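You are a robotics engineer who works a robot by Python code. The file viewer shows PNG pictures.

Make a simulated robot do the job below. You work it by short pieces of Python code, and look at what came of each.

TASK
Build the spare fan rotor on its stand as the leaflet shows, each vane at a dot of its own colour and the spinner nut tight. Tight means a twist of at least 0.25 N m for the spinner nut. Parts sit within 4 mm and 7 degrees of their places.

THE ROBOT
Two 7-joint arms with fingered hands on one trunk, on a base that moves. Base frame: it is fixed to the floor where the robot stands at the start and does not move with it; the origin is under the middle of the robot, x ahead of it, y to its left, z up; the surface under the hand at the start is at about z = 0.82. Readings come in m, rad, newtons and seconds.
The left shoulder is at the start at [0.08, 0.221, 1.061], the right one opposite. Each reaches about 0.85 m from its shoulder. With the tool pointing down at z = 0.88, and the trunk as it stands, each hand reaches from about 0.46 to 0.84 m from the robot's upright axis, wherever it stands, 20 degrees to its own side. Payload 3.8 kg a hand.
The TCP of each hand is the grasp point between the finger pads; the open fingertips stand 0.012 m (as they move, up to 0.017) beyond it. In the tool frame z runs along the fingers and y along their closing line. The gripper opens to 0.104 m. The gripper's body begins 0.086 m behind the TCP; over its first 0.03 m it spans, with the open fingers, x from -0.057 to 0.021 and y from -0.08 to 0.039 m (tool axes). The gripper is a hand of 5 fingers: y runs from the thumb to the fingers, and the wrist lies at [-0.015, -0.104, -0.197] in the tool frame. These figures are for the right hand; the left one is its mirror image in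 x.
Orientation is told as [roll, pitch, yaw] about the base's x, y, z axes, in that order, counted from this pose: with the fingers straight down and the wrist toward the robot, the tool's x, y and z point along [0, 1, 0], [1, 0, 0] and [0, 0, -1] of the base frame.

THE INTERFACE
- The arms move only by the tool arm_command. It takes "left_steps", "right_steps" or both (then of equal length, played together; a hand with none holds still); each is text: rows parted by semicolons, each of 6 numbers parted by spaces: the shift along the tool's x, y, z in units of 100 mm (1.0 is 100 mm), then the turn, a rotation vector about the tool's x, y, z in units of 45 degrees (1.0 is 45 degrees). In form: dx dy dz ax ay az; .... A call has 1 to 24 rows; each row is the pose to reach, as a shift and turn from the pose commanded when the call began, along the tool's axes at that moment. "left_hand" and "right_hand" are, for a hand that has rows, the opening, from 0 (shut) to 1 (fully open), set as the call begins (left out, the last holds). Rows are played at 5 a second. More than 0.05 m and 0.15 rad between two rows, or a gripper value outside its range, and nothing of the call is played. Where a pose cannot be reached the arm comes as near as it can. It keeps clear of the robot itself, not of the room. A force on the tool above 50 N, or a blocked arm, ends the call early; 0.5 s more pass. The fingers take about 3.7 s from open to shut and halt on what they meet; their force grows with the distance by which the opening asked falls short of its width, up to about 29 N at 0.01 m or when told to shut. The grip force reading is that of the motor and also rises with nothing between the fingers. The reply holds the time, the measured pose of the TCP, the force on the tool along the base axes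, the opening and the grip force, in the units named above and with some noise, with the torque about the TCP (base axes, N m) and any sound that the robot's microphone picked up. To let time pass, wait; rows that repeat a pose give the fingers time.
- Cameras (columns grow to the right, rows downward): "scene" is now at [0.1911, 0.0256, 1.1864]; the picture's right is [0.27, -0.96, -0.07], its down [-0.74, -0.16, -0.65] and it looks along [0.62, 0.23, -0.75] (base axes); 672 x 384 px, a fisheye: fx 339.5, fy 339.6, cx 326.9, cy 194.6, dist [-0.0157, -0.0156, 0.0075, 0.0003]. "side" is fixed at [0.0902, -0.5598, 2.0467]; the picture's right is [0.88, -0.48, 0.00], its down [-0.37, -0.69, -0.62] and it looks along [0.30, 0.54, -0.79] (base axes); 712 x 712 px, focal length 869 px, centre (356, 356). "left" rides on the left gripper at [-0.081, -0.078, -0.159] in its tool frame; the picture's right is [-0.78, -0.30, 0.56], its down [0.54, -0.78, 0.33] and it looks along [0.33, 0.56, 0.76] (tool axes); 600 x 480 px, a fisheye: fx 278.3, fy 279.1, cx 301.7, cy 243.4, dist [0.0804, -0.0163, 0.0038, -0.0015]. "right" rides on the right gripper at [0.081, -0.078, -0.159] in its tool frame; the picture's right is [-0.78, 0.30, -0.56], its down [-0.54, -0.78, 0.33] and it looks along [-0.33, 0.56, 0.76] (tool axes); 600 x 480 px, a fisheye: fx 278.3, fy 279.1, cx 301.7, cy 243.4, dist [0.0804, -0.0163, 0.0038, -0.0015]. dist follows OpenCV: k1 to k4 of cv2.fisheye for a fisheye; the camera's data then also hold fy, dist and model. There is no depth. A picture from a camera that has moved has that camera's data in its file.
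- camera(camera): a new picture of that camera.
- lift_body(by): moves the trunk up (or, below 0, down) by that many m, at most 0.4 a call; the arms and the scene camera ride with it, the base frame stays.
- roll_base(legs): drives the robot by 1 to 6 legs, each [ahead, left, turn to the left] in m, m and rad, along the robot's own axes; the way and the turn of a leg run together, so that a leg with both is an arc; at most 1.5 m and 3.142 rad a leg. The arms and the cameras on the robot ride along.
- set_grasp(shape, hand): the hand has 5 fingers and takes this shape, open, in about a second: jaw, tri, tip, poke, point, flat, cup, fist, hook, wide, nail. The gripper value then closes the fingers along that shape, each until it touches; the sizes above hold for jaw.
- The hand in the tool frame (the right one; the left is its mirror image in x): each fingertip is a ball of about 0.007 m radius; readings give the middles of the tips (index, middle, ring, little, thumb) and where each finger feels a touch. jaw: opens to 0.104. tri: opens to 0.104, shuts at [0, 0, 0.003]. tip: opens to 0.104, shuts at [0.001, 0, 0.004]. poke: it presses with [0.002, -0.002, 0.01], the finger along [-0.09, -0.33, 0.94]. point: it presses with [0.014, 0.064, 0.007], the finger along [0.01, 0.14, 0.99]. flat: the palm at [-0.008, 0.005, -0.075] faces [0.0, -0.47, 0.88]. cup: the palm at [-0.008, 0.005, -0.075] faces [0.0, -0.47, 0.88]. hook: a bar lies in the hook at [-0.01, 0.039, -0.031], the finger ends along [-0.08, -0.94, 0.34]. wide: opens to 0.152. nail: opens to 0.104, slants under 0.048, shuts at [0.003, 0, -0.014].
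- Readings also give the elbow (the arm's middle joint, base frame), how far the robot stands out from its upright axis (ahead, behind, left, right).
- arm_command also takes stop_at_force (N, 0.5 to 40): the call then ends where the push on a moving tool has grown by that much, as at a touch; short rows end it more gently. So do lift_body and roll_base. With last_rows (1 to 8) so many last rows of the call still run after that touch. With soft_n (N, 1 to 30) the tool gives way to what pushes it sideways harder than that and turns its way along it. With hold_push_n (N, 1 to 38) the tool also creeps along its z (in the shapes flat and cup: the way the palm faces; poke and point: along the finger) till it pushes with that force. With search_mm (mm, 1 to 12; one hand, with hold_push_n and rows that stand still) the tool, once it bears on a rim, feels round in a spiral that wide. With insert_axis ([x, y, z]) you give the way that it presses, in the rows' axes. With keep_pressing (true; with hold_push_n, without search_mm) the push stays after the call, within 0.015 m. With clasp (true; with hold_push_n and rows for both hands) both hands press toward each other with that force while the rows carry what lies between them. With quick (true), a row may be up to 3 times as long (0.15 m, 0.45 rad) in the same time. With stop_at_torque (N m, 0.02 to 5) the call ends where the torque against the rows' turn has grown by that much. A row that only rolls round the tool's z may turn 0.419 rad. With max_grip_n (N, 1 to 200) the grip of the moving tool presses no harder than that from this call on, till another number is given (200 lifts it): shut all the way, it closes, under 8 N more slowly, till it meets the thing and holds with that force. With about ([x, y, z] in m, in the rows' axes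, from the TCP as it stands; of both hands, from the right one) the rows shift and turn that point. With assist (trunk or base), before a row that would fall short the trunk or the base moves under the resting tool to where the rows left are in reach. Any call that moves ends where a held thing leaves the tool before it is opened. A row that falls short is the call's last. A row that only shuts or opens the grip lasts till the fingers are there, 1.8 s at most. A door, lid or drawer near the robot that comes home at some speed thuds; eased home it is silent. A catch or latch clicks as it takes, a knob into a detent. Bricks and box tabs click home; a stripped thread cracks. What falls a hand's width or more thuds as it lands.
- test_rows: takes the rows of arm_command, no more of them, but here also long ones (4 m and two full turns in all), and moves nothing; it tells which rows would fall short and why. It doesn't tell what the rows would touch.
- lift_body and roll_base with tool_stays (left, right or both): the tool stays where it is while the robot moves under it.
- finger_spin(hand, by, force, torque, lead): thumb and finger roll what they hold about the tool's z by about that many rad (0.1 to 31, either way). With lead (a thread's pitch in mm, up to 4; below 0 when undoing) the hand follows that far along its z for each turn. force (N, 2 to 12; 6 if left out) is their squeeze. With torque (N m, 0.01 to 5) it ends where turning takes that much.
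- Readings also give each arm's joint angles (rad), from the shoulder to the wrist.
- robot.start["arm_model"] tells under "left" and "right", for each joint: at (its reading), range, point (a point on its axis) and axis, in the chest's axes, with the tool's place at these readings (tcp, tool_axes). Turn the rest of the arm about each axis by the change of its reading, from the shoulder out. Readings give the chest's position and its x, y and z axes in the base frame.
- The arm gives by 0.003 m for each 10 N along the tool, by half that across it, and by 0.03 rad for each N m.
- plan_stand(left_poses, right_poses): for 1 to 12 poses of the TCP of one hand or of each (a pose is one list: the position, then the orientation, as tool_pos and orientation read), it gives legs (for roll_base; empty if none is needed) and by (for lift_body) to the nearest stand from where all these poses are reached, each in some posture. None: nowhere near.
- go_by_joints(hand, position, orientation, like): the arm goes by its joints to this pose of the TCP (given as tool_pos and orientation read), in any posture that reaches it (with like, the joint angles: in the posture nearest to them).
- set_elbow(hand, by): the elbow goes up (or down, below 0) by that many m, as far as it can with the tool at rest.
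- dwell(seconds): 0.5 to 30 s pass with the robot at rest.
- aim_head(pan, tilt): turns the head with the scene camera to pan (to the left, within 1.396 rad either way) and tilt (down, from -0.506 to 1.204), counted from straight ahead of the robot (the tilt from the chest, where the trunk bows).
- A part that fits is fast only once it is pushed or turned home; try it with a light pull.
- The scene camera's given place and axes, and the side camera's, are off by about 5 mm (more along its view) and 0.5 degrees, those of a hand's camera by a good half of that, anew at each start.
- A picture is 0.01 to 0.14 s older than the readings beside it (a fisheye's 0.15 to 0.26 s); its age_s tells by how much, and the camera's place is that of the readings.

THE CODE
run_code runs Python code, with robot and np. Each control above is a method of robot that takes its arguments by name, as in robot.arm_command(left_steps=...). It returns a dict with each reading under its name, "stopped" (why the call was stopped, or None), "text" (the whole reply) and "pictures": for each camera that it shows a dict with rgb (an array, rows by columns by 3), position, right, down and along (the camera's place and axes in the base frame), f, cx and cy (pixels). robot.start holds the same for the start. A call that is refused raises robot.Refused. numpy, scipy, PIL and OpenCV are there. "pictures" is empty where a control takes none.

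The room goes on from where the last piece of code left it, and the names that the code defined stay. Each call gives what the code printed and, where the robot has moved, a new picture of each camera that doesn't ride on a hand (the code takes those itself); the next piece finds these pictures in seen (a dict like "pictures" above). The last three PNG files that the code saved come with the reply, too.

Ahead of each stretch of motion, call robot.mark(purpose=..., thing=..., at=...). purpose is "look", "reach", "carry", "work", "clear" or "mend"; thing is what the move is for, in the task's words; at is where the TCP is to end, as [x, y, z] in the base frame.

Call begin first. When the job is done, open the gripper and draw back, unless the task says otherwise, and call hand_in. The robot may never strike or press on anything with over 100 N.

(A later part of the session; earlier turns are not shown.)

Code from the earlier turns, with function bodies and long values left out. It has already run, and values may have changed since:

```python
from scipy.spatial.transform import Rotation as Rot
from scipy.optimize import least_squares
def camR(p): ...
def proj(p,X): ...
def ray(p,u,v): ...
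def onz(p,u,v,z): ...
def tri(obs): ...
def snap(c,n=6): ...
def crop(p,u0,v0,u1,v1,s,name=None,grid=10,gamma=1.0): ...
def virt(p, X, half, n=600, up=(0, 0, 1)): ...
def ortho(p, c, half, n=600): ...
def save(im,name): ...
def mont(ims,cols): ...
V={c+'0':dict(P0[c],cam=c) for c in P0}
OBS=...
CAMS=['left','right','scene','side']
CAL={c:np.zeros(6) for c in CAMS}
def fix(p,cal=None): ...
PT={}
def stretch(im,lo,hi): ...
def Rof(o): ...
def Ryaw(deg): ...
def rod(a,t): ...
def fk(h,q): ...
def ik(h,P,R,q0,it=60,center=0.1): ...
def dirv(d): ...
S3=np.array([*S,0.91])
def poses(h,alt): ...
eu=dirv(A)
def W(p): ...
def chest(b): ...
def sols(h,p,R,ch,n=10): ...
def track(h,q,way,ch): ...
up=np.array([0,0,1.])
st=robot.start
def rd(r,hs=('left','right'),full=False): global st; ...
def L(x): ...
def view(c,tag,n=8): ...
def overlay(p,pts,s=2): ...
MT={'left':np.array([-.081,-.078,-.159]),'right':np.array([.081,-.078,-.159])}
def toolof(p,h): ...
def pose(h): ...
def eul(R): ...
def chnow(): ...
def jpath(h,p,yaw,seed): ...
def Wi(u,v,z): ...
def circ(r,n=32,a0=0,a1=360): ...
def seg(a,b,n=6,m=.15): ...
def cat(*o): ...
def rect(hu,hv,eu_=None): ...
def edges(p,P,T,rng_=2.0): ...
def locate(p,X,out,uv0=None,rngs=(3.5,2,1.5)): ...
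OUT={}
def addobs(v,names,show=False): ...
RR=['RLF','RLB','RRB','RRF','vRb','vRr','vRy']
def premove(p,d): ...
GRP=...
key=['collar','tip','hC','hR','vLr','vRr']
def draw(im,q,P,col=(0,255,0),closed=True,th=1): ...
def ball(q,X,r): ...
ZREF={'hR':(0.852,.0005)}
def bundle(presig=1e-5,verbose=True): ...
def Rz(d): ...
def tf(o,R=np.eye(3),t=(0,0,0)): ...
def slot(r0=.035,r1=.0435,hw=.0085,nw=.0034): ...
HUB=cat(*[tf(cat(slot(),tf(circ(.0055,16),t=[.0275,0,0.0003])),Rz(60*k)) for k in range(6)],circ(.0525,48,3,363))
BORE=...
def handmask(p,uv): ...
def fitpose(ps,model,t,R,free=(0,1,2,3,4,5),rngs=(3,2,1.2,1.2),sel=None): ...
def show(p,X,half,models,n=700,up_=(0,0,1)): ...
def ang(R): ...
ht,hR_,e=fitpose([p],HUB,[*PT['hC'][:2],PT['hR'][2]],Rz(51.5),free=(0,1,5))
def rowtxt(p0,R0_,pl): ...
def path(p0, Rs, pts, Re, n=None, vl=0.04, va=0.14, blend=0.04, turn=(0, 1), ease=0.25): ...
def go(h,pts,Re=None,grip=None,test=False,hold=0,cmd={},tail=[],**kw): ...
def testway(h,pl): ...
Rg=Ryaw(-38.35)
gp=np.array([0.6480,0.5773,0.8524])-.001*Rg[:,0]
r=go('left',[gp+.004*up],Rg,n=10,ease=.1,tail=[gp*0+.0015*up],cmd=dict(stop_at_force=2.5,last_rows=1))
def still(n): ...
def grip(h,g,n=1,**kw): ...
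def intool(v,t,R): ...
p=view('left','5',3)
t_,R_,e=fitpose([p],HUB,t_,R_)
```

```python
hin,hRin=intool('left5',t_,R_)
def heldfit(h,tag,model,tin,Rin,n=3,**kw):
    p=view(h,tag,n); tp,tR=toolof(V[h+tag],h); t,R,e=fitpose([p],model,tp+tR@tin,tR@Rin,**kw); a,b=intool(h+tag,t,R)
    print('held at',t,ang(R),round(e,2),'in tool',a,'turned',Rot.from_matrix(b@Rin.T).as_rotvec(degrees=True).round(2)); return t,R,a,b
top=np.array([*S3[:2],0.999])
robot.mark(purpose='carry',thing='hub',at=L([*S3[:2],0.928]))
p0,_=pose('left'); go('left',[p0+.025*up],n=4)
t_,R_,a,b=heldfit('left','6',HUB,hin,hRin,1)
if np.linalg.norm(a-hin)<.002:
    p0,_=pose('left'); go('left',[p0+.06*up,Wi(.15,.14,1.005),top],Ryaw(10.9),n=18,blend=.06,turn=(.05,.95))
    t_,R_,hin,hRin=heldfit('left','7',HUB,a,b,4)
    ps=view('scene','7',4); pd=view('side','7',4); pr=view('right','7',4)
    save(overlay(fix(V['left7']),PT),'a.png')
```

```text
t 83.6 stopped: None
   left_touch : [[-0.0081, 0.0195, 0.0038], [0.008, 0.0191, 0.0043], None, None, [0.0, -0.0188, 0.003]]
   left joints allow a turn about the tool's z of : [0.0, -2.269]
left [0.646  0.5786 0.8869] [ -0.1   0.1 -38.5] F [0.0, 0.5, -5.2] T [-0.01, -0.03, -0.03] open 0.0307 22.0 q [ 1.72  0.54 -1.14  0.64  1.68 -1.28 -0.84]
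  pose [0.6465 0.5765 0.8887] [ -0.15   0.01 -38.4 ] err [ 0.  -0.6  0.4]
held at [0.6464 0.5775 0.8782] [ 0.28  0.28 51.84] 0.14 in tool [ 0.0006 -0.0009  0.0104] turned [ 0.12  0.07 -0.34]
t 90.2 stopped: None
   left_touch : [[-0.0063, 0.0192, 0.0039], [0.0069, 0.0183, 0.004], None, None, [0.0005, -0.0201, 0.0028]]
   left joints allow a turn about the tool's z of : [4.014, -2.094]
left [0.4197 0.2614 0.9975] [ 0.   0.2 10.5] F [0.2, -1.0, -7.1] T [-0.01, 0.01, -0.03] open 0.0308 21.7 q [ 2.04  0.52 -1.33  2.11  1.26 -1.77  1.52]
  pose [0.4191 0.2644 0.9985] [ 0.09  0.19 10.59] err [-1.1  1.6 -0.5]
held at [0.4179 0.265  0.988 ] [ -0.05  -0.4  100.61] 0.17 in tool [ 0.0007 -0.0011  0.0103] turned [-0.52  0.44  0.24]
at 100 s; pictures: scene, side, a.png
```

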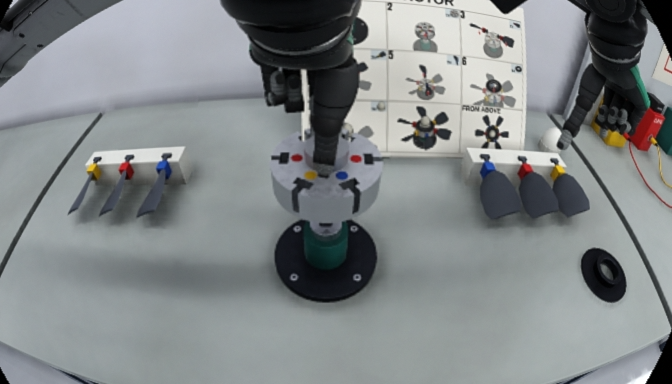

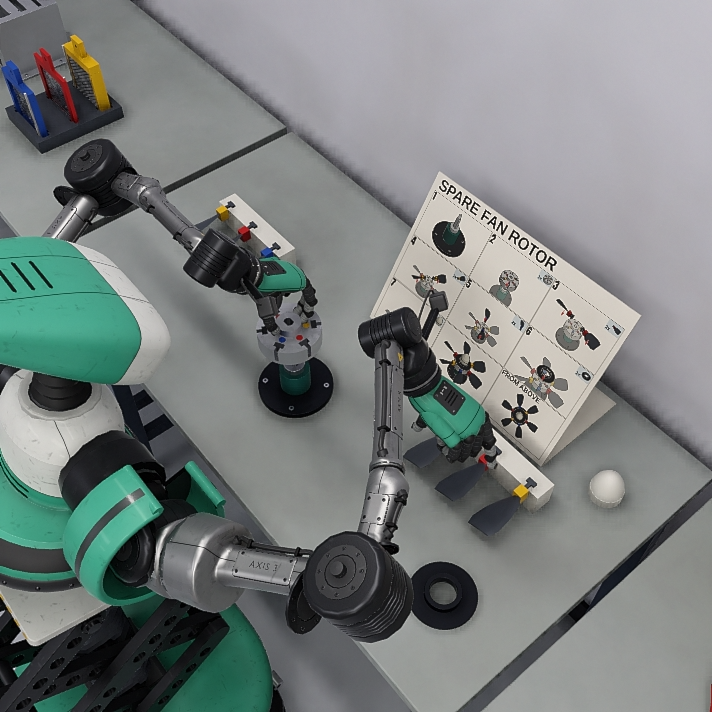

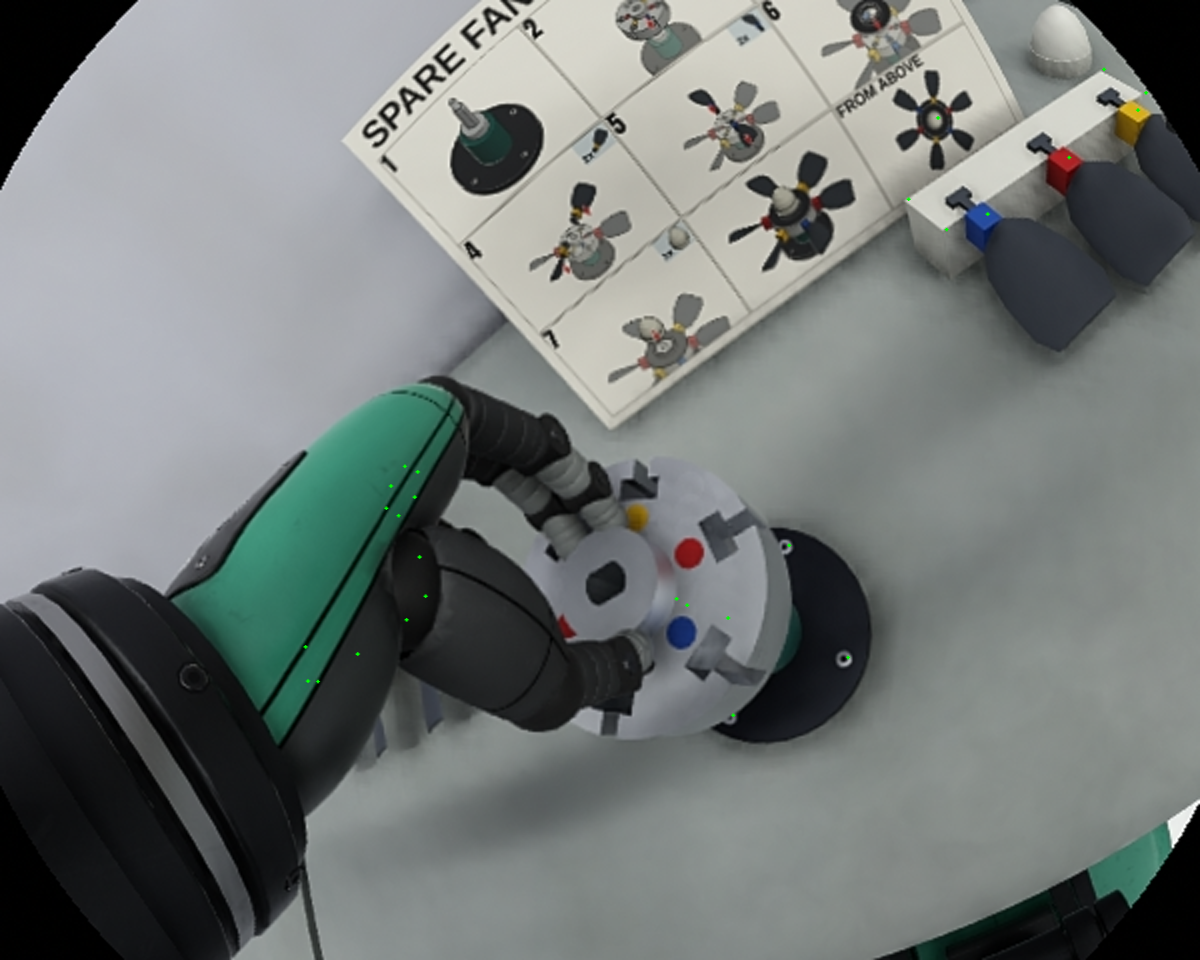

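```python
def fix(p,cal=None,dt=None):
    c=CAL[p['cam']] if cal is None else cal; d=p.get('dt',np.zeros(6)) if dt is None else dt
    R=camR(p); q=dict(p); q['position']=p['position']+R.T@c[3:]+d[:3]
    q['right'],q['down'],q['along']=Rot.from_rotvec(c[:3]).as_matrix()@R@Rot.from_rotvec(d[3:]).as_matrix().T
    return q
DSIG={'left':np.array([.001]*3+[.0006]*3),'right':np.array([.001]*3+[.0006]*3),'scene':np.array([.001]*3+[.0006]*3),'side':np.ones(6)*1e-6}
def bundle(verbose=True):
    names=[n for n in OBS if len(OBS[n])>1]
    X0=[PT[n] for n in names]
    idx={v:[i for i,n in enumerate(names) if v in OBS[n]] for v in V}; idx={v:i for v,i in idx.items() if i}
    ob={v:np.array([OBS[names[i]][v] for i in idx[v]]) for v in idx}; nv=len(idx); o=24+6*nv
    def res(x,parts=False):
        cal={c:x[6*i:6*i+6] for i,c in enumerate(CAMS)}; XX=x[o:].reshape(-1,3); X=dict(zip(names,XX)); dts=dict(zip(idx,x[24:o].reshape(-1,6)))
        r=[];d={}
        for v in idx:
            e=proj(fix(V[v],cal[V[v]['cam']],dts[v]),XX[idx[v]])-ob[v]; d[v]=e
            r+=list(e.ravel()/.2)+list(dts[v]/DSIG[V[v]['cam']])
        for c in CAMS:
            k=.55 if c in('left','right') else 1
            r+=list(cal[c][:3]/(.006*k))+list(cal[c][3:]/(np.array([.004,.004,.01])*k))
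        for grp in GRP:
            z=np.array([X[n][2] for n in grp if n in X]); r+=list((z-z.mean())/.0003)
        m=(X['sA']+X['sC'])/2
        r+=list((X['tip']-m)[:2]/.0003)+list((X['collar']-m)[:2]/.0003)+[(X[n][2]-z)/sg for n,(z,sg) in ZREF.items()]
        return (cal,X,d,dts) if parts else np.array(r)
    s=least_squares(res,np.r_[np.concatenate([CAL[c] for c in CAMS]),np.concatenate([V[v].get('dt',np.zeros(6)) for v in idx]),np.ravel(X0)],loss='soft_l1',f_scale=2,x_scale=.001,max_nfev=25)
    cal,X,d,dts=res(s.x,True); CAL.update(cal); PT.update(X)
    sd=np.sqrt(np.diag(np.linalg.inv(s.jac.T@s.jac)))
    for v in idx: V[v]['dt']=dts[v]
    print('cost',round(s.cost,1),' '.join(f"{v}:{np.sqrt((e**2).mean()):.2f}{(dts[v][:3]*1000).round(1)}" for v,e in d.items()))
    for i,c in enumerate(CAMS): print(c,cal[c],'+-',sd[6*i:6*i+6])
    for i,n in enumerate(names):
        if verbose is True or n in (verbose or []): print(n,X[n],sd[o+3*i:o+3+3*i])
addobs('left3',['hR','hY','hB','LRB','LRF','vLb']); addobs('left4',['hR','hY','hB','LRB','LRF','vLb'])
addobs('left7',['sB','sC','RLB','RLF','vRb','vRr','RRB'])
addobs('scene7',['sA','sB','sC','sD','LRB','LRF','vLb','vLr']+RR); addobs('side7',['sA','sB','sC'])
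ZREF={'hR':(0.8522,.0006)}
bundle(key+['sA','sB','sC','sD'])
for vs in [['left7'],['scene7'],['scene7','side7'],['left7','scene7','side7']]:
    t,R,e=fitpose([fix(V[v]) for v in vs],HUB,t_+V['left7']['dt'][:3],R_); print(vs,t,ang(R),e)
save(mont([show(fix(V[v]),t,.075,[tf(HUB,R,t)],700) for v in ['scene7','side7']],2),'a.png')
```

```text
left3 hR:[2.3 0.5] e0.16 w1.0 hY:[2.3 0.5] e0.47 w0.9 hB:[2.3 0.3] e0.14 w1.0 LRB:[1.8 0.7] e0.10 w1.0 LRF:[1.7 0.7] e0.13 w1.0 vLb:[1.2 0.3] e0.62 w1.0
left4 hR:[1.3 0.8] e0.12 w1.0 hY:[1.5 0.8] e0.39 w0.9 hB:[1.4 0.7] e0.20 w1.0 LRB:[0.7 0.8] e0.12 w1.0 LRF:[0.5 0.7] e0.14 w1.0 vLb:[-0.1  0.5] e0.63 w1.0
left7 sB:[-0.   2.5] e0.17 w1.0 sC:[0.1 2.9] e0.28 w0.7 RLB:[0.2 2.8] e0.05 w1.0 RLF:[0.5 2.6] e0.06 w1.0 vRb:[0.3 2.9] e0.22 w1.0 vRr:[0.1 3. ] e0.26 w1.0 RRB:[0.2 3.5] e0.08 w1.0
scene7 sA:[-0.4  0.2] e0.24 w1.0 sB:[-0.3  0.2] e0.28 w1.0 sC:[-0.1  0.4] e0.35 w1.0 sD:[-0.6  0.1] e0.44 w1.0 LRB:[-0.1  0.1] e0.09 w1.0 LRF:[-0.9 -0. ] e0.11 w1.0 vLb:[0.2 0.5] e0.22 w1.0 vLr:[0.1 0.3] e0.30 w1.0 RLF:[0.3 0.3] e0.08 w1.0 RLB:[-1.1  0.2] e0.04 w1.0 RRB:[-0.4  0.6] e0.08 w1.0 RRF:[-1.1  0.2] e0.11 w1.0 vRb:[-0.1  0.6] e0.32 w1.0 vRr:[-0.7  0.6] e0.29 w1.0 vRy:[-1.   0.1] e0.41 w0.9
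side7 sA:[0.1 0.1] e0.40 w1.0 sB:[0.1 0.2] e0.73 w1.0 sC:[0.4 0.3] e0.34 w1.0
cost 115.1 left0:0.09[-0.3  1.8  1. ] right0:0.16[ 0.2 -0.1 -0.1] scene0:0.21[-0.4 -0.1  0.4] side0:0.18[-0. -0. -0.] left1:0.21[-0.  -0.1 -0.7] right1:0.16[ 0.2 -0.8  0.3] scene1:0.11[ 0.1  0.3 -0.3] side1:0.10[0. 0. 0.] right2:0.16[ 0.2  1.  -0.2] left2:0.14[ 0.7  0.5 -0.7] side3:0.07[0. 0. 0.] left3:0.06[-0.9 -0.3 -0. ] left4:0.05[ 0.3 -0.6 -0.4] left7:0.07[-0.2 -1.3  0.7] scene7:0.13[ 0.2 -0.1 -0.1] side7:0.08[-0. -0. -0.]
left [ 0.0027 -0.0023  0.0032  0.0012  0.0016  0.0005] +- [0.0015 0.0013 0.0014 0.0011 0.0011 0.001 ]
right [-0.0026  0.0013 -0.0037  0.0001  0.0024 -0.0085] +- [0.0015 0.0013 0.0015 0.001  0.0011 0.0012]
scene [-0.0072 -0.0031  0.0044 -0.003   0.0009  0.0062] +- [0.0017 0.0012 0.0012 0.0011 0.0012 0.0012]
side [ 0.0073 -0.0038 -0.0009 -0.0021  0.0025 -0.0032] +- [0.0014 0.0015 0.0015 0.0022 0.0022 0.003 ]
sA [0.3775 0.2925 0.8359] [0.0009 0.0009 0.0008]
sB [0.3917 0.2188 0.8358] [0.0009 0.0008 0.0008]
sC [0.4655 0.2331 0.8357] [0.0009 0.0009 0.0008]
hR [0.6294 0.5539 0.8523] [0.0012 0.0012 0.0006]
hC [0.6469 0.5761 0.8652] [0.0014 0.0017 0.0012]
tip [0.4219 0.2628 0.9499] [0.0009 0.0009 0.0008]
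collar [0.4215 0.2628 0.8917] [0.0009 0.0009 0.0008]
vRr [ 0.6087 -0.0374  0.8748] [0.001  0.0009 0.0007]
vLr [0.4834 0.6109 0.8749] [0.0012 0.0013 0.0007]
sD [0.4511 0.3068 0.8358] [0.001  0.0009 0.0008]
['left7'] [0.419  0.2625 0.9866] [ -0.14  -0.3  100.57] 0.16506901218875114
['scene7'] [0.4208 0.2622 0.986 ] [ -0.25  -0.57 100.8 ] 0.28024733466546503
['scene7', 'side7'] [0.4183 0.2617 0.988 ] [  0.18  -0.45 100.73] 0.2929829957371999
['left7', 'scene7', 'side7'] [0.4186 0.262  0.9877] [  0.14  -0.36 100.63] 0.21217855191853466
at 100 s; pictures: a.png
```

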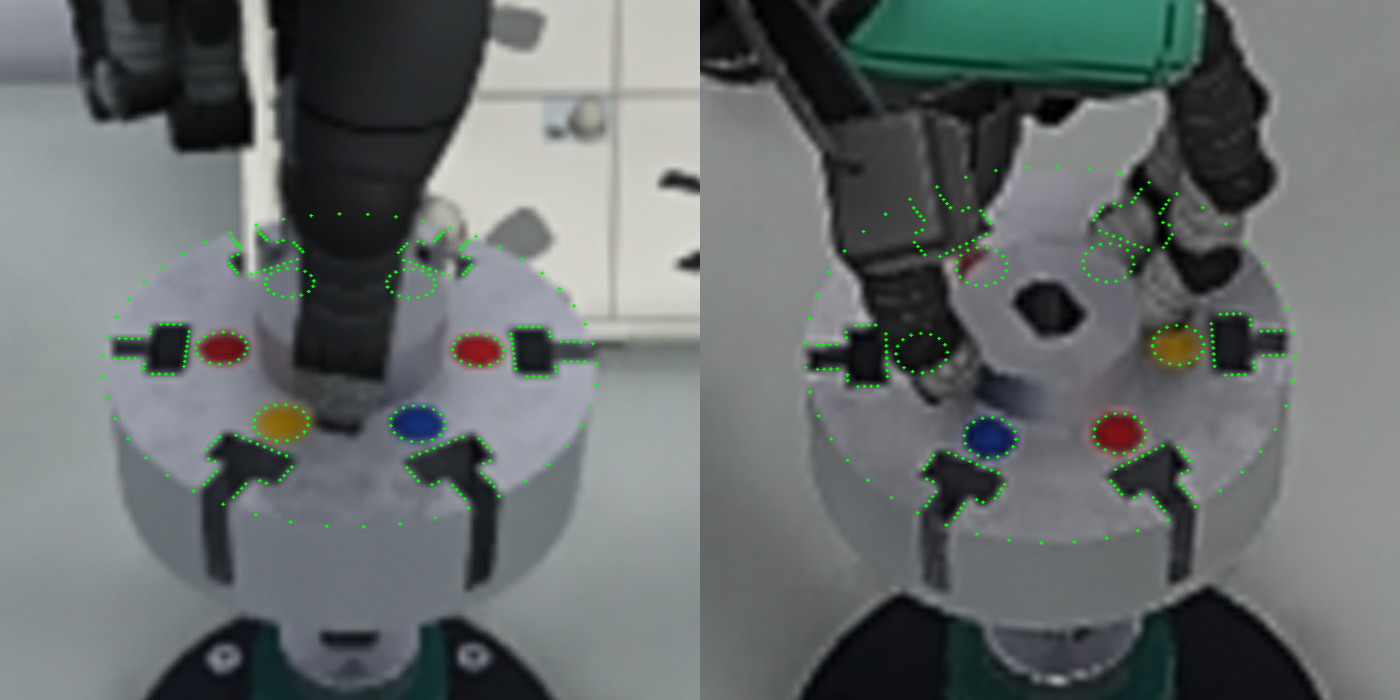

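```python
def rel(h,ds,rv=(0,0,0),grip=None,hold=0,tail=[],cmd={},**kw):
    p0,Rs=pose(h); Re=Rot.from_rotvec(rv,degrees=True).as_matrix()@Rs
    pl=path(p0,Rs,[p0+np.array(d) for d in ds],Re,**kw); pl+=[pl[-1]]*hold+[(pl[-1][0]+d,Re) for d in tail]; a={h+'_steps':rowtxt(p0,Rs,pl)}
    if grip is not None: a[h+'_hand']=float(grip)
    r=rd(robot.arm_command(**a,**cmd),[h]); p,R=pose(h); print('  pose',p,eul(R).round(2),'moved',((p-p0)*1000).round(1)); return r
def anchor(v,names,quiet=False):
    # fit this view's small pose error on known landmarks
    V[v]['dt']=V[v].get('dt',np.zeros(6))
    for it in range(2):
        p=fix(V[v]); ob={}
        for n in names:
            X,e,w=locate(p,PT[n],OUT[n],rngs=(3.5,2,1.5) if it==0 else (2,1.5))
            if e<.5 and w>.4: ob[n]=proj(p,X)
        if not ob: print('no anchor',v); return p
        Xs=np.array([PT[n] for n in ob]); U=np.array(list(ob.values()))
        s=least_squares(lambda d:np.r_[((proj(fix(V[v],dt=d),Xs)-U)/.2).ravel(),d/DSIG[V[v]['cam']]],V[v]['dt'],loss='soft_l1',f_scale=2,x_scale=.001); V[v]['dt']=s.x
    if not quiet: print(v,'dt',(s.x*1000).round(1),list(ob),'max',np.abs(s.fun[:-6]*.2).max().round(2))
    return fix(V[v])
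S3[:2]=[0.4216,0.2628]
d=np.array([.0029,.0006,0])
rel('left',[d-.005*up,d-.072*up],rv=(0,.15,.25),n=18,blend=.002,turn=(0,.1),ease=.15,cmd=dict(stop_at_force=4))
t_,R_,hin,hRin=heldfit('left','8',HUB,hin,hRin,3)
save(overlay(fix(V['left8']),PT),'a.png')
```

```text
t 106.0 stopped: stopped in row 17 (left hand): the force on the tool changed by as much as was asked; the commanded pose now lies on the row's line, as far along as the tool got
   left_touch : [[-0.0071, 0.0199, 0.004], [0.0062, 0.0188, 0.0038], None, None, [-0.0014, -0.0201, 0.0033]]
   left joints allow a turn about the tool's z of : [4.189, -2.094]
   stopped in row 17 (left hand) : the force on the tool changed by as much as was asked; the commanded pose now lies on the row's line, as far along as the tool got
left [0.4208 0.2636 0.933 ] [ 0.   0.2 11. ] F [0.8, 0.5, -4.4] T [0.01, -0.02, -0.02] open 0.0304 22.0 q [ 1.94  0.54 -1.45  2.18  1.12 -1.7   1.59]
  pose [0.4223 0.2628 0.9338] [ 0.03  0.17 11.13] moved [  3.2  -1.7 -64.6]
held at [0.4197 0.2591 0.9291] [  3.81  -0.23 101.82] 0.21 in tool [-0.0031 -0.0034  0.0047] turned [ 3.91 -0.14 -0.7 ]
at 109 s; pictures: scene, side, a.png
```

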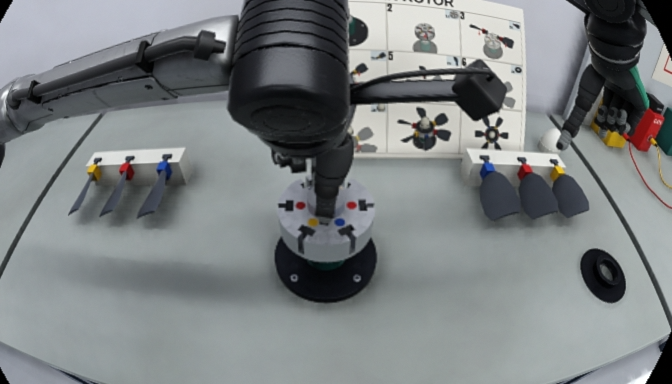

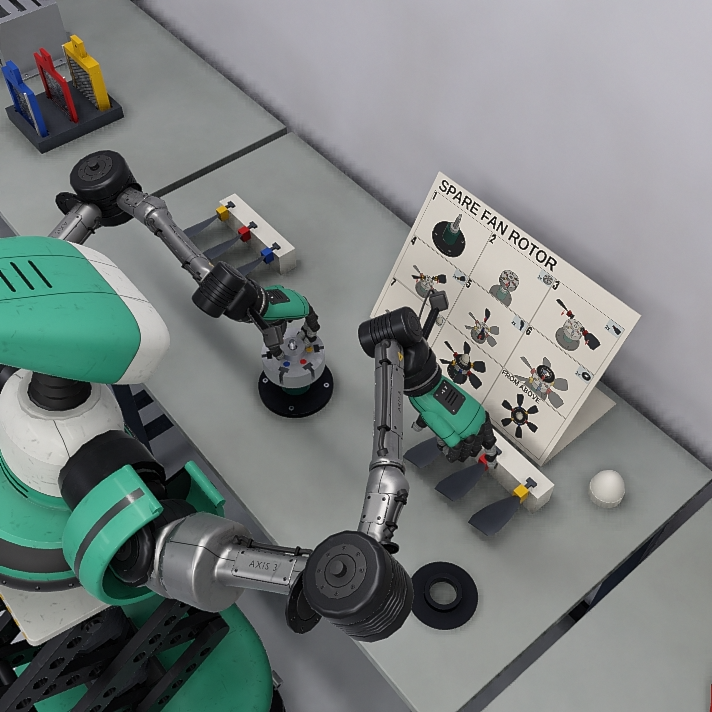

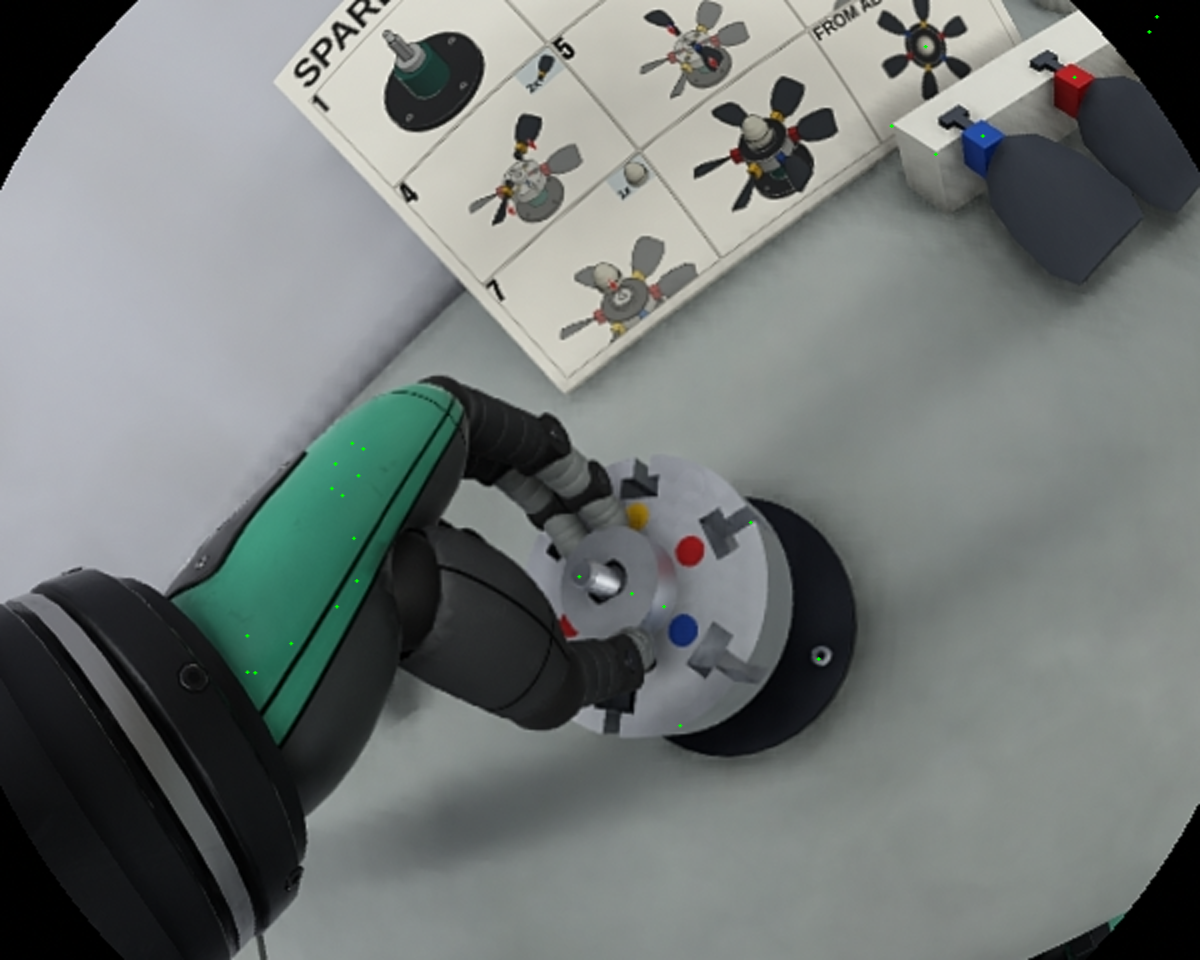

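```python
robot.mark(purpose='work',thing='hub',at=L([*S3[:2],0.931]))
rel('left',[-.006*up],n=5,ease=.05,cmd=dict(stop_at_force=8))
def selsec(c,secs,rmin=0):
    def f(p,P):
        a=np.degrees(np.arctan2(P[:,1]-c[1],P[:,0]-c[0])); m=np.zeros(len(P),bool)
        for a0,a1 in secs[p['cam']]: m|=((a-a0)%360)<((a1-a0)%360 or 360)
        return m
    return f
view('left','9',3);view('scene','9',3);view('side','9',3)
ps=[anchor('left9',['sB','RLB','RLF','vRb','vRr']),anchor('scene9',['sA','sB','LRB','LRF','vLb']+RR),fix(V['side9'])]
t,R,e=fitpose(ps,HUB,[*S3[:2],0.922],Rz(100.9),sel=selsec(S3,{'left':[(200,350)],'scene':[(80,300)],'side':[(200,350)]})); print(t,ang(R),e)
side=cat(tf(circ(.0525,60),t=[0,0,-.03]))
save(mont([show(p,t,.075,[tf(HUB,R,t),tf(side,R,t)],700) for p in ps[:2]],2),'a.png')
```

```text
t 111.2 stopped: stopped in row 5 (left hand): the force on the tool changed by as much as was asked; the commanded pose now lies on the row's line, as far along as the tool got
   left_touch : [[-0.0069, 0.0206, 0.0045], [0.0071, 0.0196, 0.0036], None, None, [-0.0006, -0.0195, 0.0035]]
   left joints allow a turn about the tool's z of : [4.189, -2.094]
   stopped in row 5 (left hand) : the force on the tool changed by as much as was asked; the commanded pose now lies on the row's line, as far along as the tool got
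left [0.4208 0.2633 0.9329] [ 0.   0.2 11.1] F [-0.9, 0.4, -4.2] T [0.03, -0.03, 0.04] open 0.0302 21.5 q [ 1.94  0.54 -1.45  2.18  1.11 -1.7   1.59]
  pose [0.4224 0.2626 0.9337] [ 0.03  0.12 11.16] moved [ 0.  -0.3 -0.2]
left9 dt [-1.3  1.3  0.   0.2  0.2 -0.5] ['sB', 'RLB', 'RLF', 'vRb', 'vRr'] max 0.22
scene9 dt [ 0.3 -0.1 -0.2 -0.1 -0.1 -0. ] ['sA', 'sB', 'LRB', 'LRF', 'vLb', 'RLF', 'RLB', 'RRB', 'RRF', 'vRb', 'vRr', 'vRy'] max 0.29
[0.421  0.2626 0.9228] [  1.29  -0.09 101.06] 0.20100868272570627
at 117 s; pictures: scene, side, a.png
```

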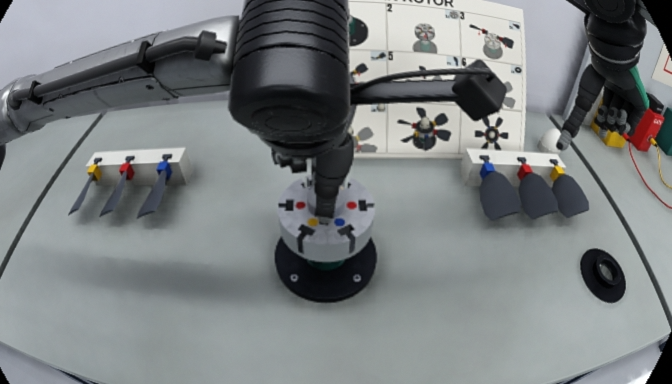

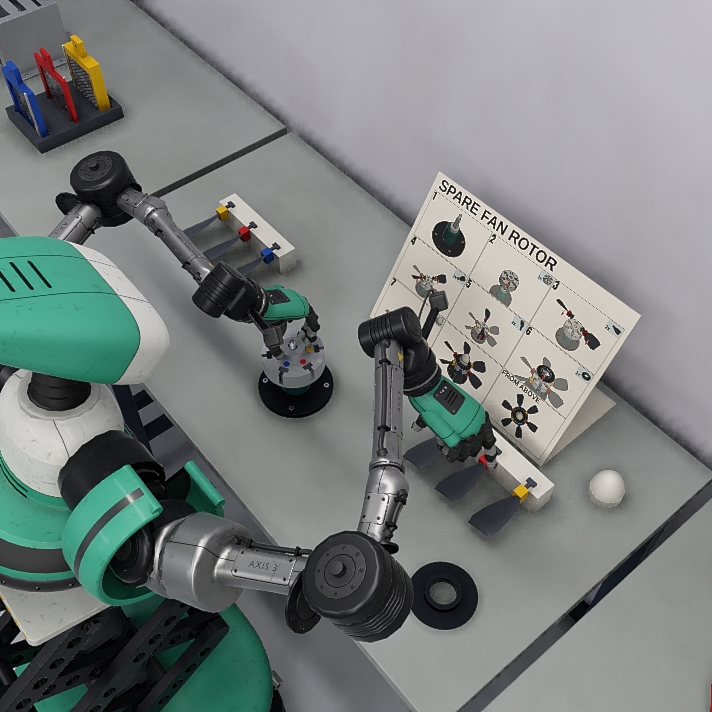

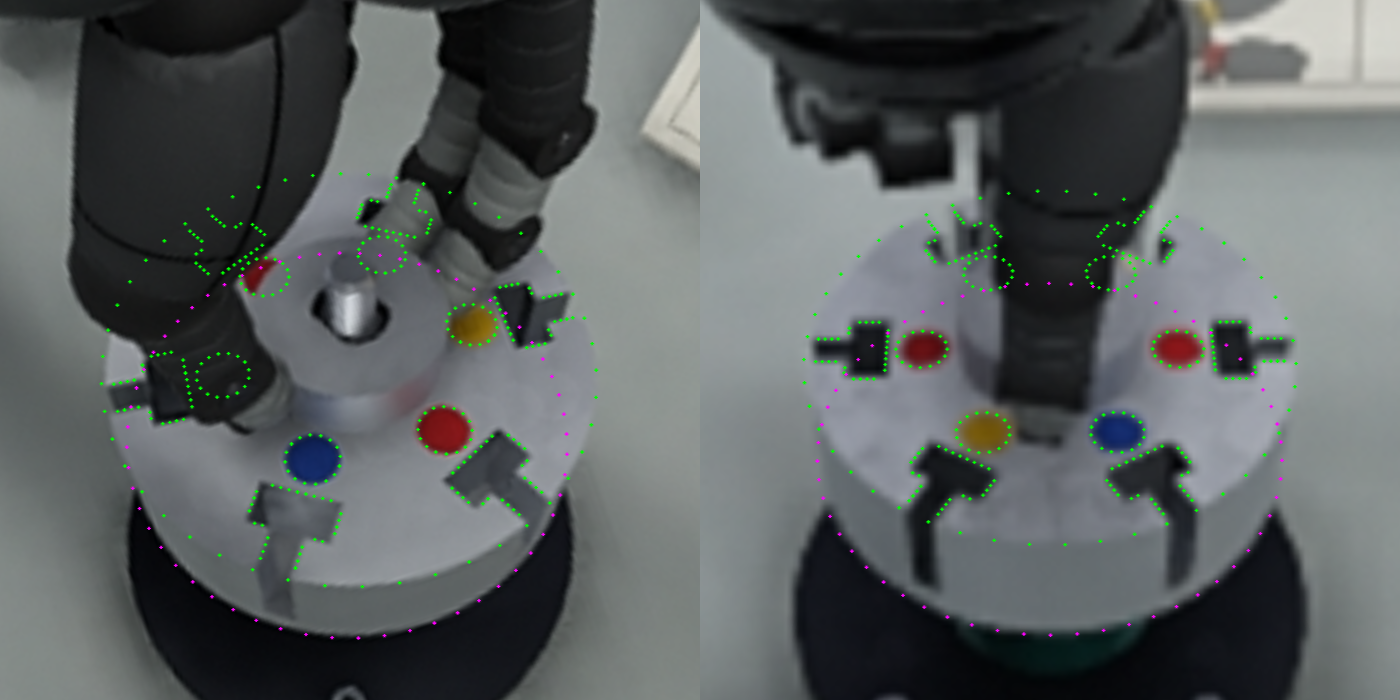

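```python
HT,HR=t.copy(),Rz(101.0)
robot.mark(purpose='clear',thing='hub',at=L([*S3[:2],0.99]))
grip('left',.5,1)
assert st['left_opening']>.044
p0,_=pose('left')
robot.mark(purpose='reach',thing='red vane',at=L(PT['vLr']-.007*up))
go('left',[p0+.055*up,PT['vLr']+.075*up],Ryaw(100.9),n=19,blend=.025,turn=(.08,1))
r=robot.set_grasp(shape='tip',hand='left'); print(r['left_fingertips'])
view('left','10',3);view('scene','10',4);view('side','10',4)
save(overlay(fix(V['left10']),PT),'a.png')
```

```text
t 119.6 stopped: None
   left_mean force : [0.27, 0.54, -0.48]
   left_touch : [None, [0.0127, 0.0325, 0.0114], None, None, None]
   right_mean force : [0.0, 0.14, 0.08]
   left joints allow a turn about the tool's z of : [4.189, -2.094]
left [0.4216 0.2635 0.9327] [ 0.   0.2 11.1] F [0.0, -0.4, 0.1] T [0.0, -0.04, 0.02] open 0.0526 0.0 q [ 1.94  0.54 -1.45  2.18  1.11 -1.69  1.59]
  tips [[-0.0088, 0.0329, 0.0043], [0.0091, 0.0335, 0.0032], [0.0251, -0.0064, -0.0559], [0.0366, -0.0084, -0.0615], [0.0005, -0.0336, 0.003]]
t 125.2 stopped: None
   left joints allow a turn about the tool's z of : [3.84, -1.047]
left [0.4858 0.6119 0.9496] [  0.   -0.2 100.8] F [0.5, 0.2, -0.3] T [-0.01, 0.0, -0.02] open 0.0526 0.0 q [ 2.32  0.78 -2.02  1.53  1.39 -1.89  2.16]
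  pose [0.4846 0.6111 0.9511] [ -0.06  -0.24 100.72] err [1.1 0.1 1.2]
[[-0.0006, 0.0569, 0.0029], [0.0089, -0.0028, -0.0448], [0.0251, -0.0064, -0.0559], [0.0366, -0.0084, -0.0615], [-0.0002, -0.0596, 0.0018]]
at 133 s; pictures: scene, side, a.png
```

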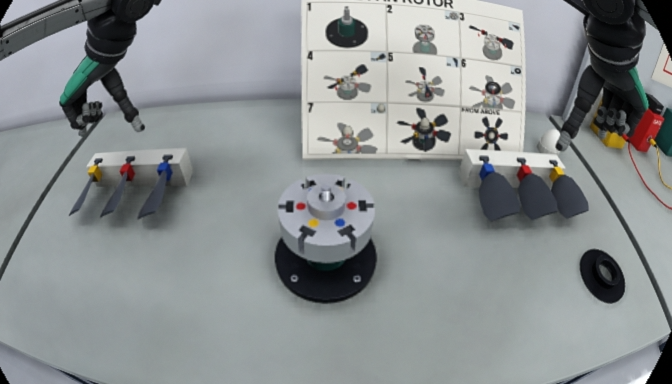

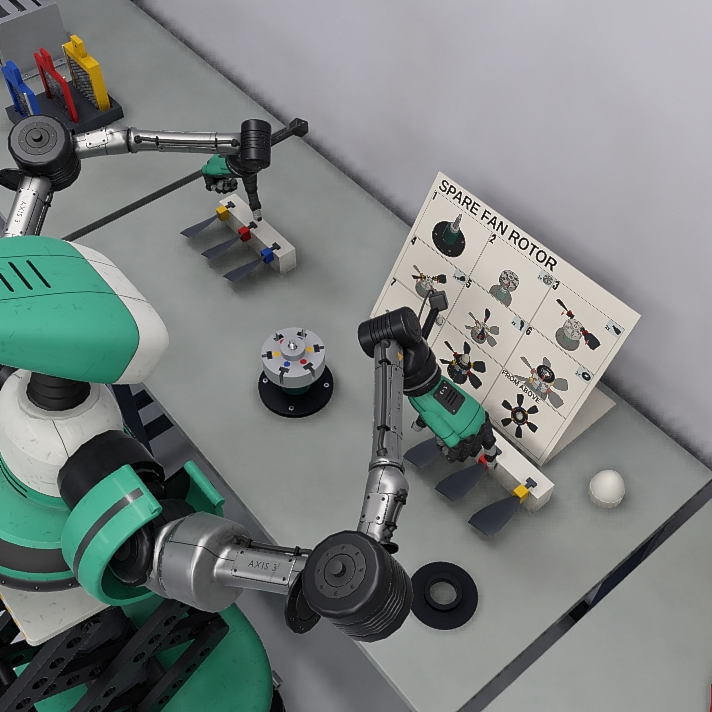

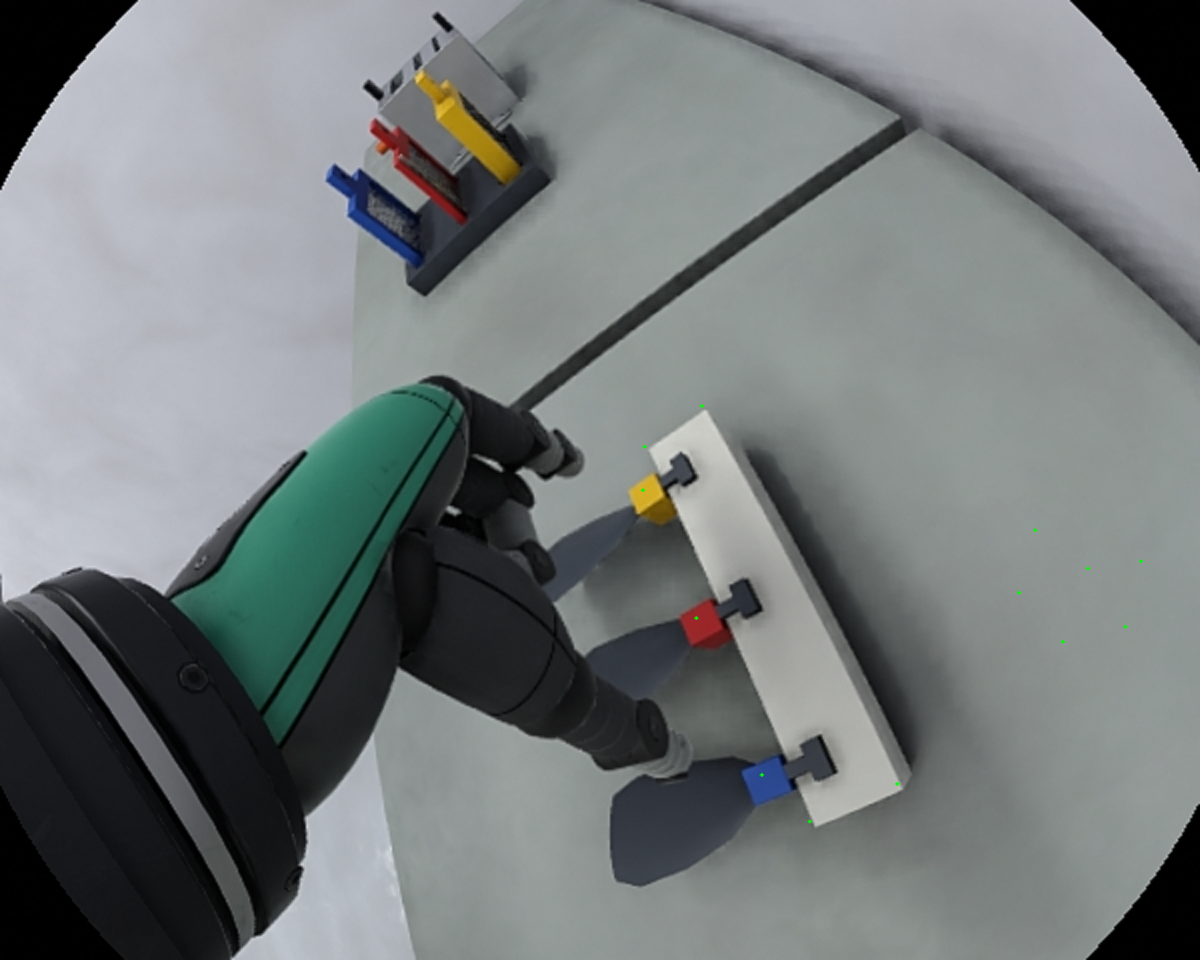

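```python
V['left10']['dt']=np.array([-.002,.001,0,0,0,0])
anchor('left10',['LLF','LRF','vLr','vLb','vLy'])
addobs('left10',['LLF','LRF','LLB','LRB','vLr','vLb','vLy']); addobs('scene10',['sA','sB','LRB','LRF','vLb','vLr']+RR)
bundle(key+['vLb','vLy','LRF'])
ps=[fix(V['scene10']),fix(V['side10'])]
HT,HR,e=fitpose(ps,HUB,HT,HR); print(HT,ang(HR),e)
p=fix(V['left10'])
# vane frame: origin at block top centre, x outward along the blade
def tee(z,r0=-.028,r1=-.020,hw=.008,nw=.003):
    return cat(seg([r0,-hw,z],[r0,hw,z],8),seg([r0,hw,z],[r1,hw,z],4,.25),seg([r0,-hw,z],[r1,-hw,z],4,.25),seg([r1,hw,z],[r1,nw,z],2,.35),seg([r1,-hw,z],[r1,-nw,z],2,.35),seg([r1,nw,z],[-.010,nw,z],4,.25),seg([r1,-nw,z],[-.010,-nw,z],4,.25))
BLK=rect(.009,.008,np.array([1.,0,0]))
ims=[]
for n,v in [('vLr','left10'),('vLb','left10'),('vLb','left4'),('vRb','left9')]:
    ims.append(show(fix(V[v]),PT[n]+.01*eu-.005*up,.03,[tf(BLK,Rz(190.9),PT[n]),tf(tee(-.003),Rz(190.9),PT[n]),tf(BLK,Rz(190.9),PT[n]-.026*up)],700))
save(mont(ims,2),'a.png')
```

```text
left10 dt [-1.7  2.5 -0.3  0.2  0.1  0.1] ['LLF', 'LRF', 'vLr', 'vLy'] max 0.33
left10 LLF:[ 0.4 -0.1] e0.13 w1.0 LRF:[ 0.  -0.1] e0.08 w1.0 LLB:[-0.2 -0.6] e0.08 w1.0 LRB:[-0.1 -0.1] e0.09 w1.0 vLr:[-0.  0.] e0.31 w1.0 vLb:[-0.3 -0.4] e0.53 w1.0 vLy:[-0.3 -0. ] e0.26 w1.0
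scene10 sA:[-0.5  0.1] e0.20 w1.0 sB:[-0.6 -0.1] e0.29 w1.0 LRB:[ 0.3 -0. ] e0.19 w1.0 LRF:[-1.2  0.2] e0.09 w1.0 vLb:[0.4 0.6] e0.41 w1.0 vLr:[0.1 0.2] e0.47 w1.0 RLF:[-1.1 -0.3] e0.06 w1.0 RLB:[0.3 0.4] e0.10 w1.0 RRB:[0.3 0.1] e0.08 w1.0 RRF:[-0.5 -0.4] e0.09 w1.0 vRb:[-0.3  0.2] e0.25 w1.0 vRr:[-0.9  0.3] e0.35 w1.0 vRy:[-1.1  0.2] e0.33 w1.0
cost 129.6 left0:0.09[-0.4  1.6  0.9] right0:0.16[ 0.2 -0.1 -0.1] scene0:0.22[-0.6 -0.1  0.5] side0:0.18[-0. -0. -0.] left1:0.22[ 0.1 -0.5 -0.8] right1:0.16[ 0.4 -1.1  0.3] scene1:0.11[ 0.1  0.2 -0.3] side1:0.09[0. 0. 0.] right2:0.16[ 0.5  1.4 -0.1] left2:0.14[ 0.7  0.5 -0.6] side3:0.07[0. 0. 0.] left3:0.06[-0.7 -0.2  0.1] left4:0.05[ 0.5 -0.5 -0.3] left7:0.06[-0.7 -1.7  0.7] scene7:0.13[ 0.2 -0.1 -0.1] side7:0.07[-0. -0. -0.] left10:0.08[-0.4  0.6 -0.1] scene10:0.18[ 0.4 -0.  -0.1]
left [ 0.0019 -0.0028  0.0025  0.001   0.0007  0.0014] +- [0.0013 0.0011 0.0012 0.0007 0.0007 0.0008]
right [-0.0019  0.0008 -0.0045  0.0003  0.0019 -0.0078] +- [0.0014 0.0012 0.0012 0.001  0.001  0.001 ]
scene [-0.007  -0.0039  0.0037 -0.0027  0.0002  0.0071] +- [0.0016 0.001  0.001  0.0009 0.0011 0.0011]
side [ 0.0076 -0.0046 -0.0017 -0.0024  0.0022 -0.0024] +- [0.0013 0.0013 0.0013 0.0021 0.0022 0.0026]
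hR [0.6305 0.5531 0.8523] [0.0007 0.0006 0.0006]
hC [0.6481 0.5753 0.8651] [0.001  0.0013 0.0012]
LRF [0.5139 0.5141 0.8718] [0.0006 0.0006 0.0006]
tip [0.4228 0.2624 0.9499] [0.0006 0.0006 0.0008]
collar [0.4224 0.2624 0.8917] [0.0006 0.0006 0.0008]
vRr [ 0.6091 -0.0378  0.8748] [0.0008 0.0009 0.0007]
vLy [0.4709 0.6837 0.875 ] [0.0007 0.0007 0.0007]
vLr [0.4847 0.6103 0.8749] [0.0006 0.0006 0.0007]
vLb [0.4988 0.5366 0.8748] [0.0006 0.0006 0.0007]
[0.4225 0.262  0.9227] [  0.7    0.1  101.97] 0.20003742588977388
at 133 s; pictures: a.png
```

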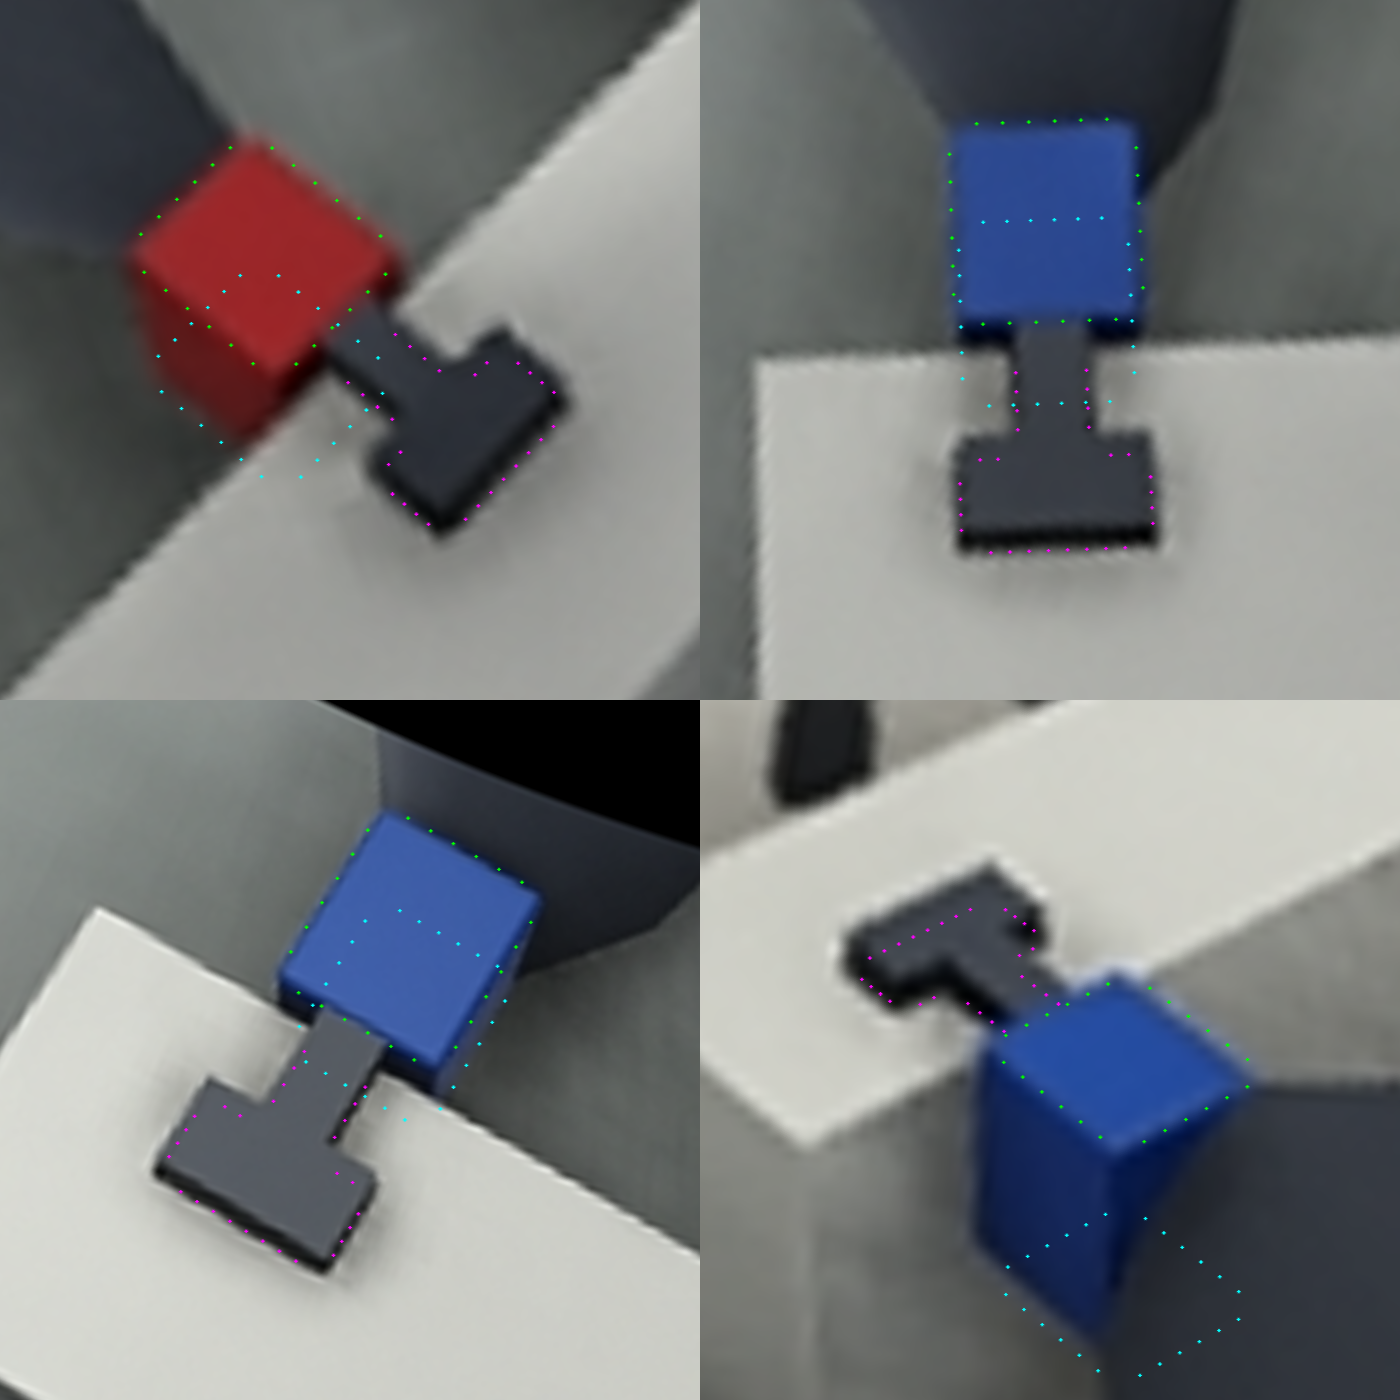

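```python
TEE=tee(0,-.0275,-.0195)
VANE=cat(BLK,TEE)
tp=toolof(V['left10'],'left')[0]+V['left10']['dt'][:3]
d=PT['vLr']-.007*up-tp; print(d)
def rvto(h,R): return Rot.from_matrix(R@pose(h)[1].T).as_rotvec(degrees=True)
rel('left',[d],rv=rvto('left',Ryaw(100.9)),grip=.3,n=14)
print(st['left_fingertips'])
view('left','11',3); p=anchor('left11',['LLF','LRF','LLB','LRB','vLy','vLb'])
vin,vRin=intool('left11',PT['vLr']-V['left11']['dt'][:3],Rz(190.9)); print('block in tool',vin)
save(show(p,PT['vLr']+.01*eu,.05,[tf(VANE,Rz(190.9),PT['vLr'])],800),'a.png')
```

```text
[ 0.0005 -0.0012 -0.0832]
t 139.2 stopped: None
   left joints allow a turn about the tool's z of : [4.538, -1.222]
left [0.4846 0.6101 0.8682] [ -0.1  -0.2 100.8] F [0.3, -0.3, -0.7] T [0.02, -0.02, 0.01] open 0.0295 0.0 q [ 2.21  0.78 -2.1   1.57  1.35 -1.76  2.27]
  pose [0.4853 0.6093 0.8697] [ -0.08  -0.31 100.87] moved [  0.8  -1.7 -81.5]
[[0.0001, 0.0224, 0.0046], [0.0091, -0.0044, -0.0474], [0.0252, -0.007, -0.0551], [0.0355, -0.0077, -0.0622], [0.0003, -0.024, 0.0035]]
left11 dt [-0.7  0.4 -0.7 -0.3 -0.1 -1.2] ['LLF', 'LRF', 'LLB', 'LRB', 'vLy'] max 0.43
block in tool [-0.0003  0.0007 -0.006 ]
at 142 s; pictures: scene, side, a.png
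```

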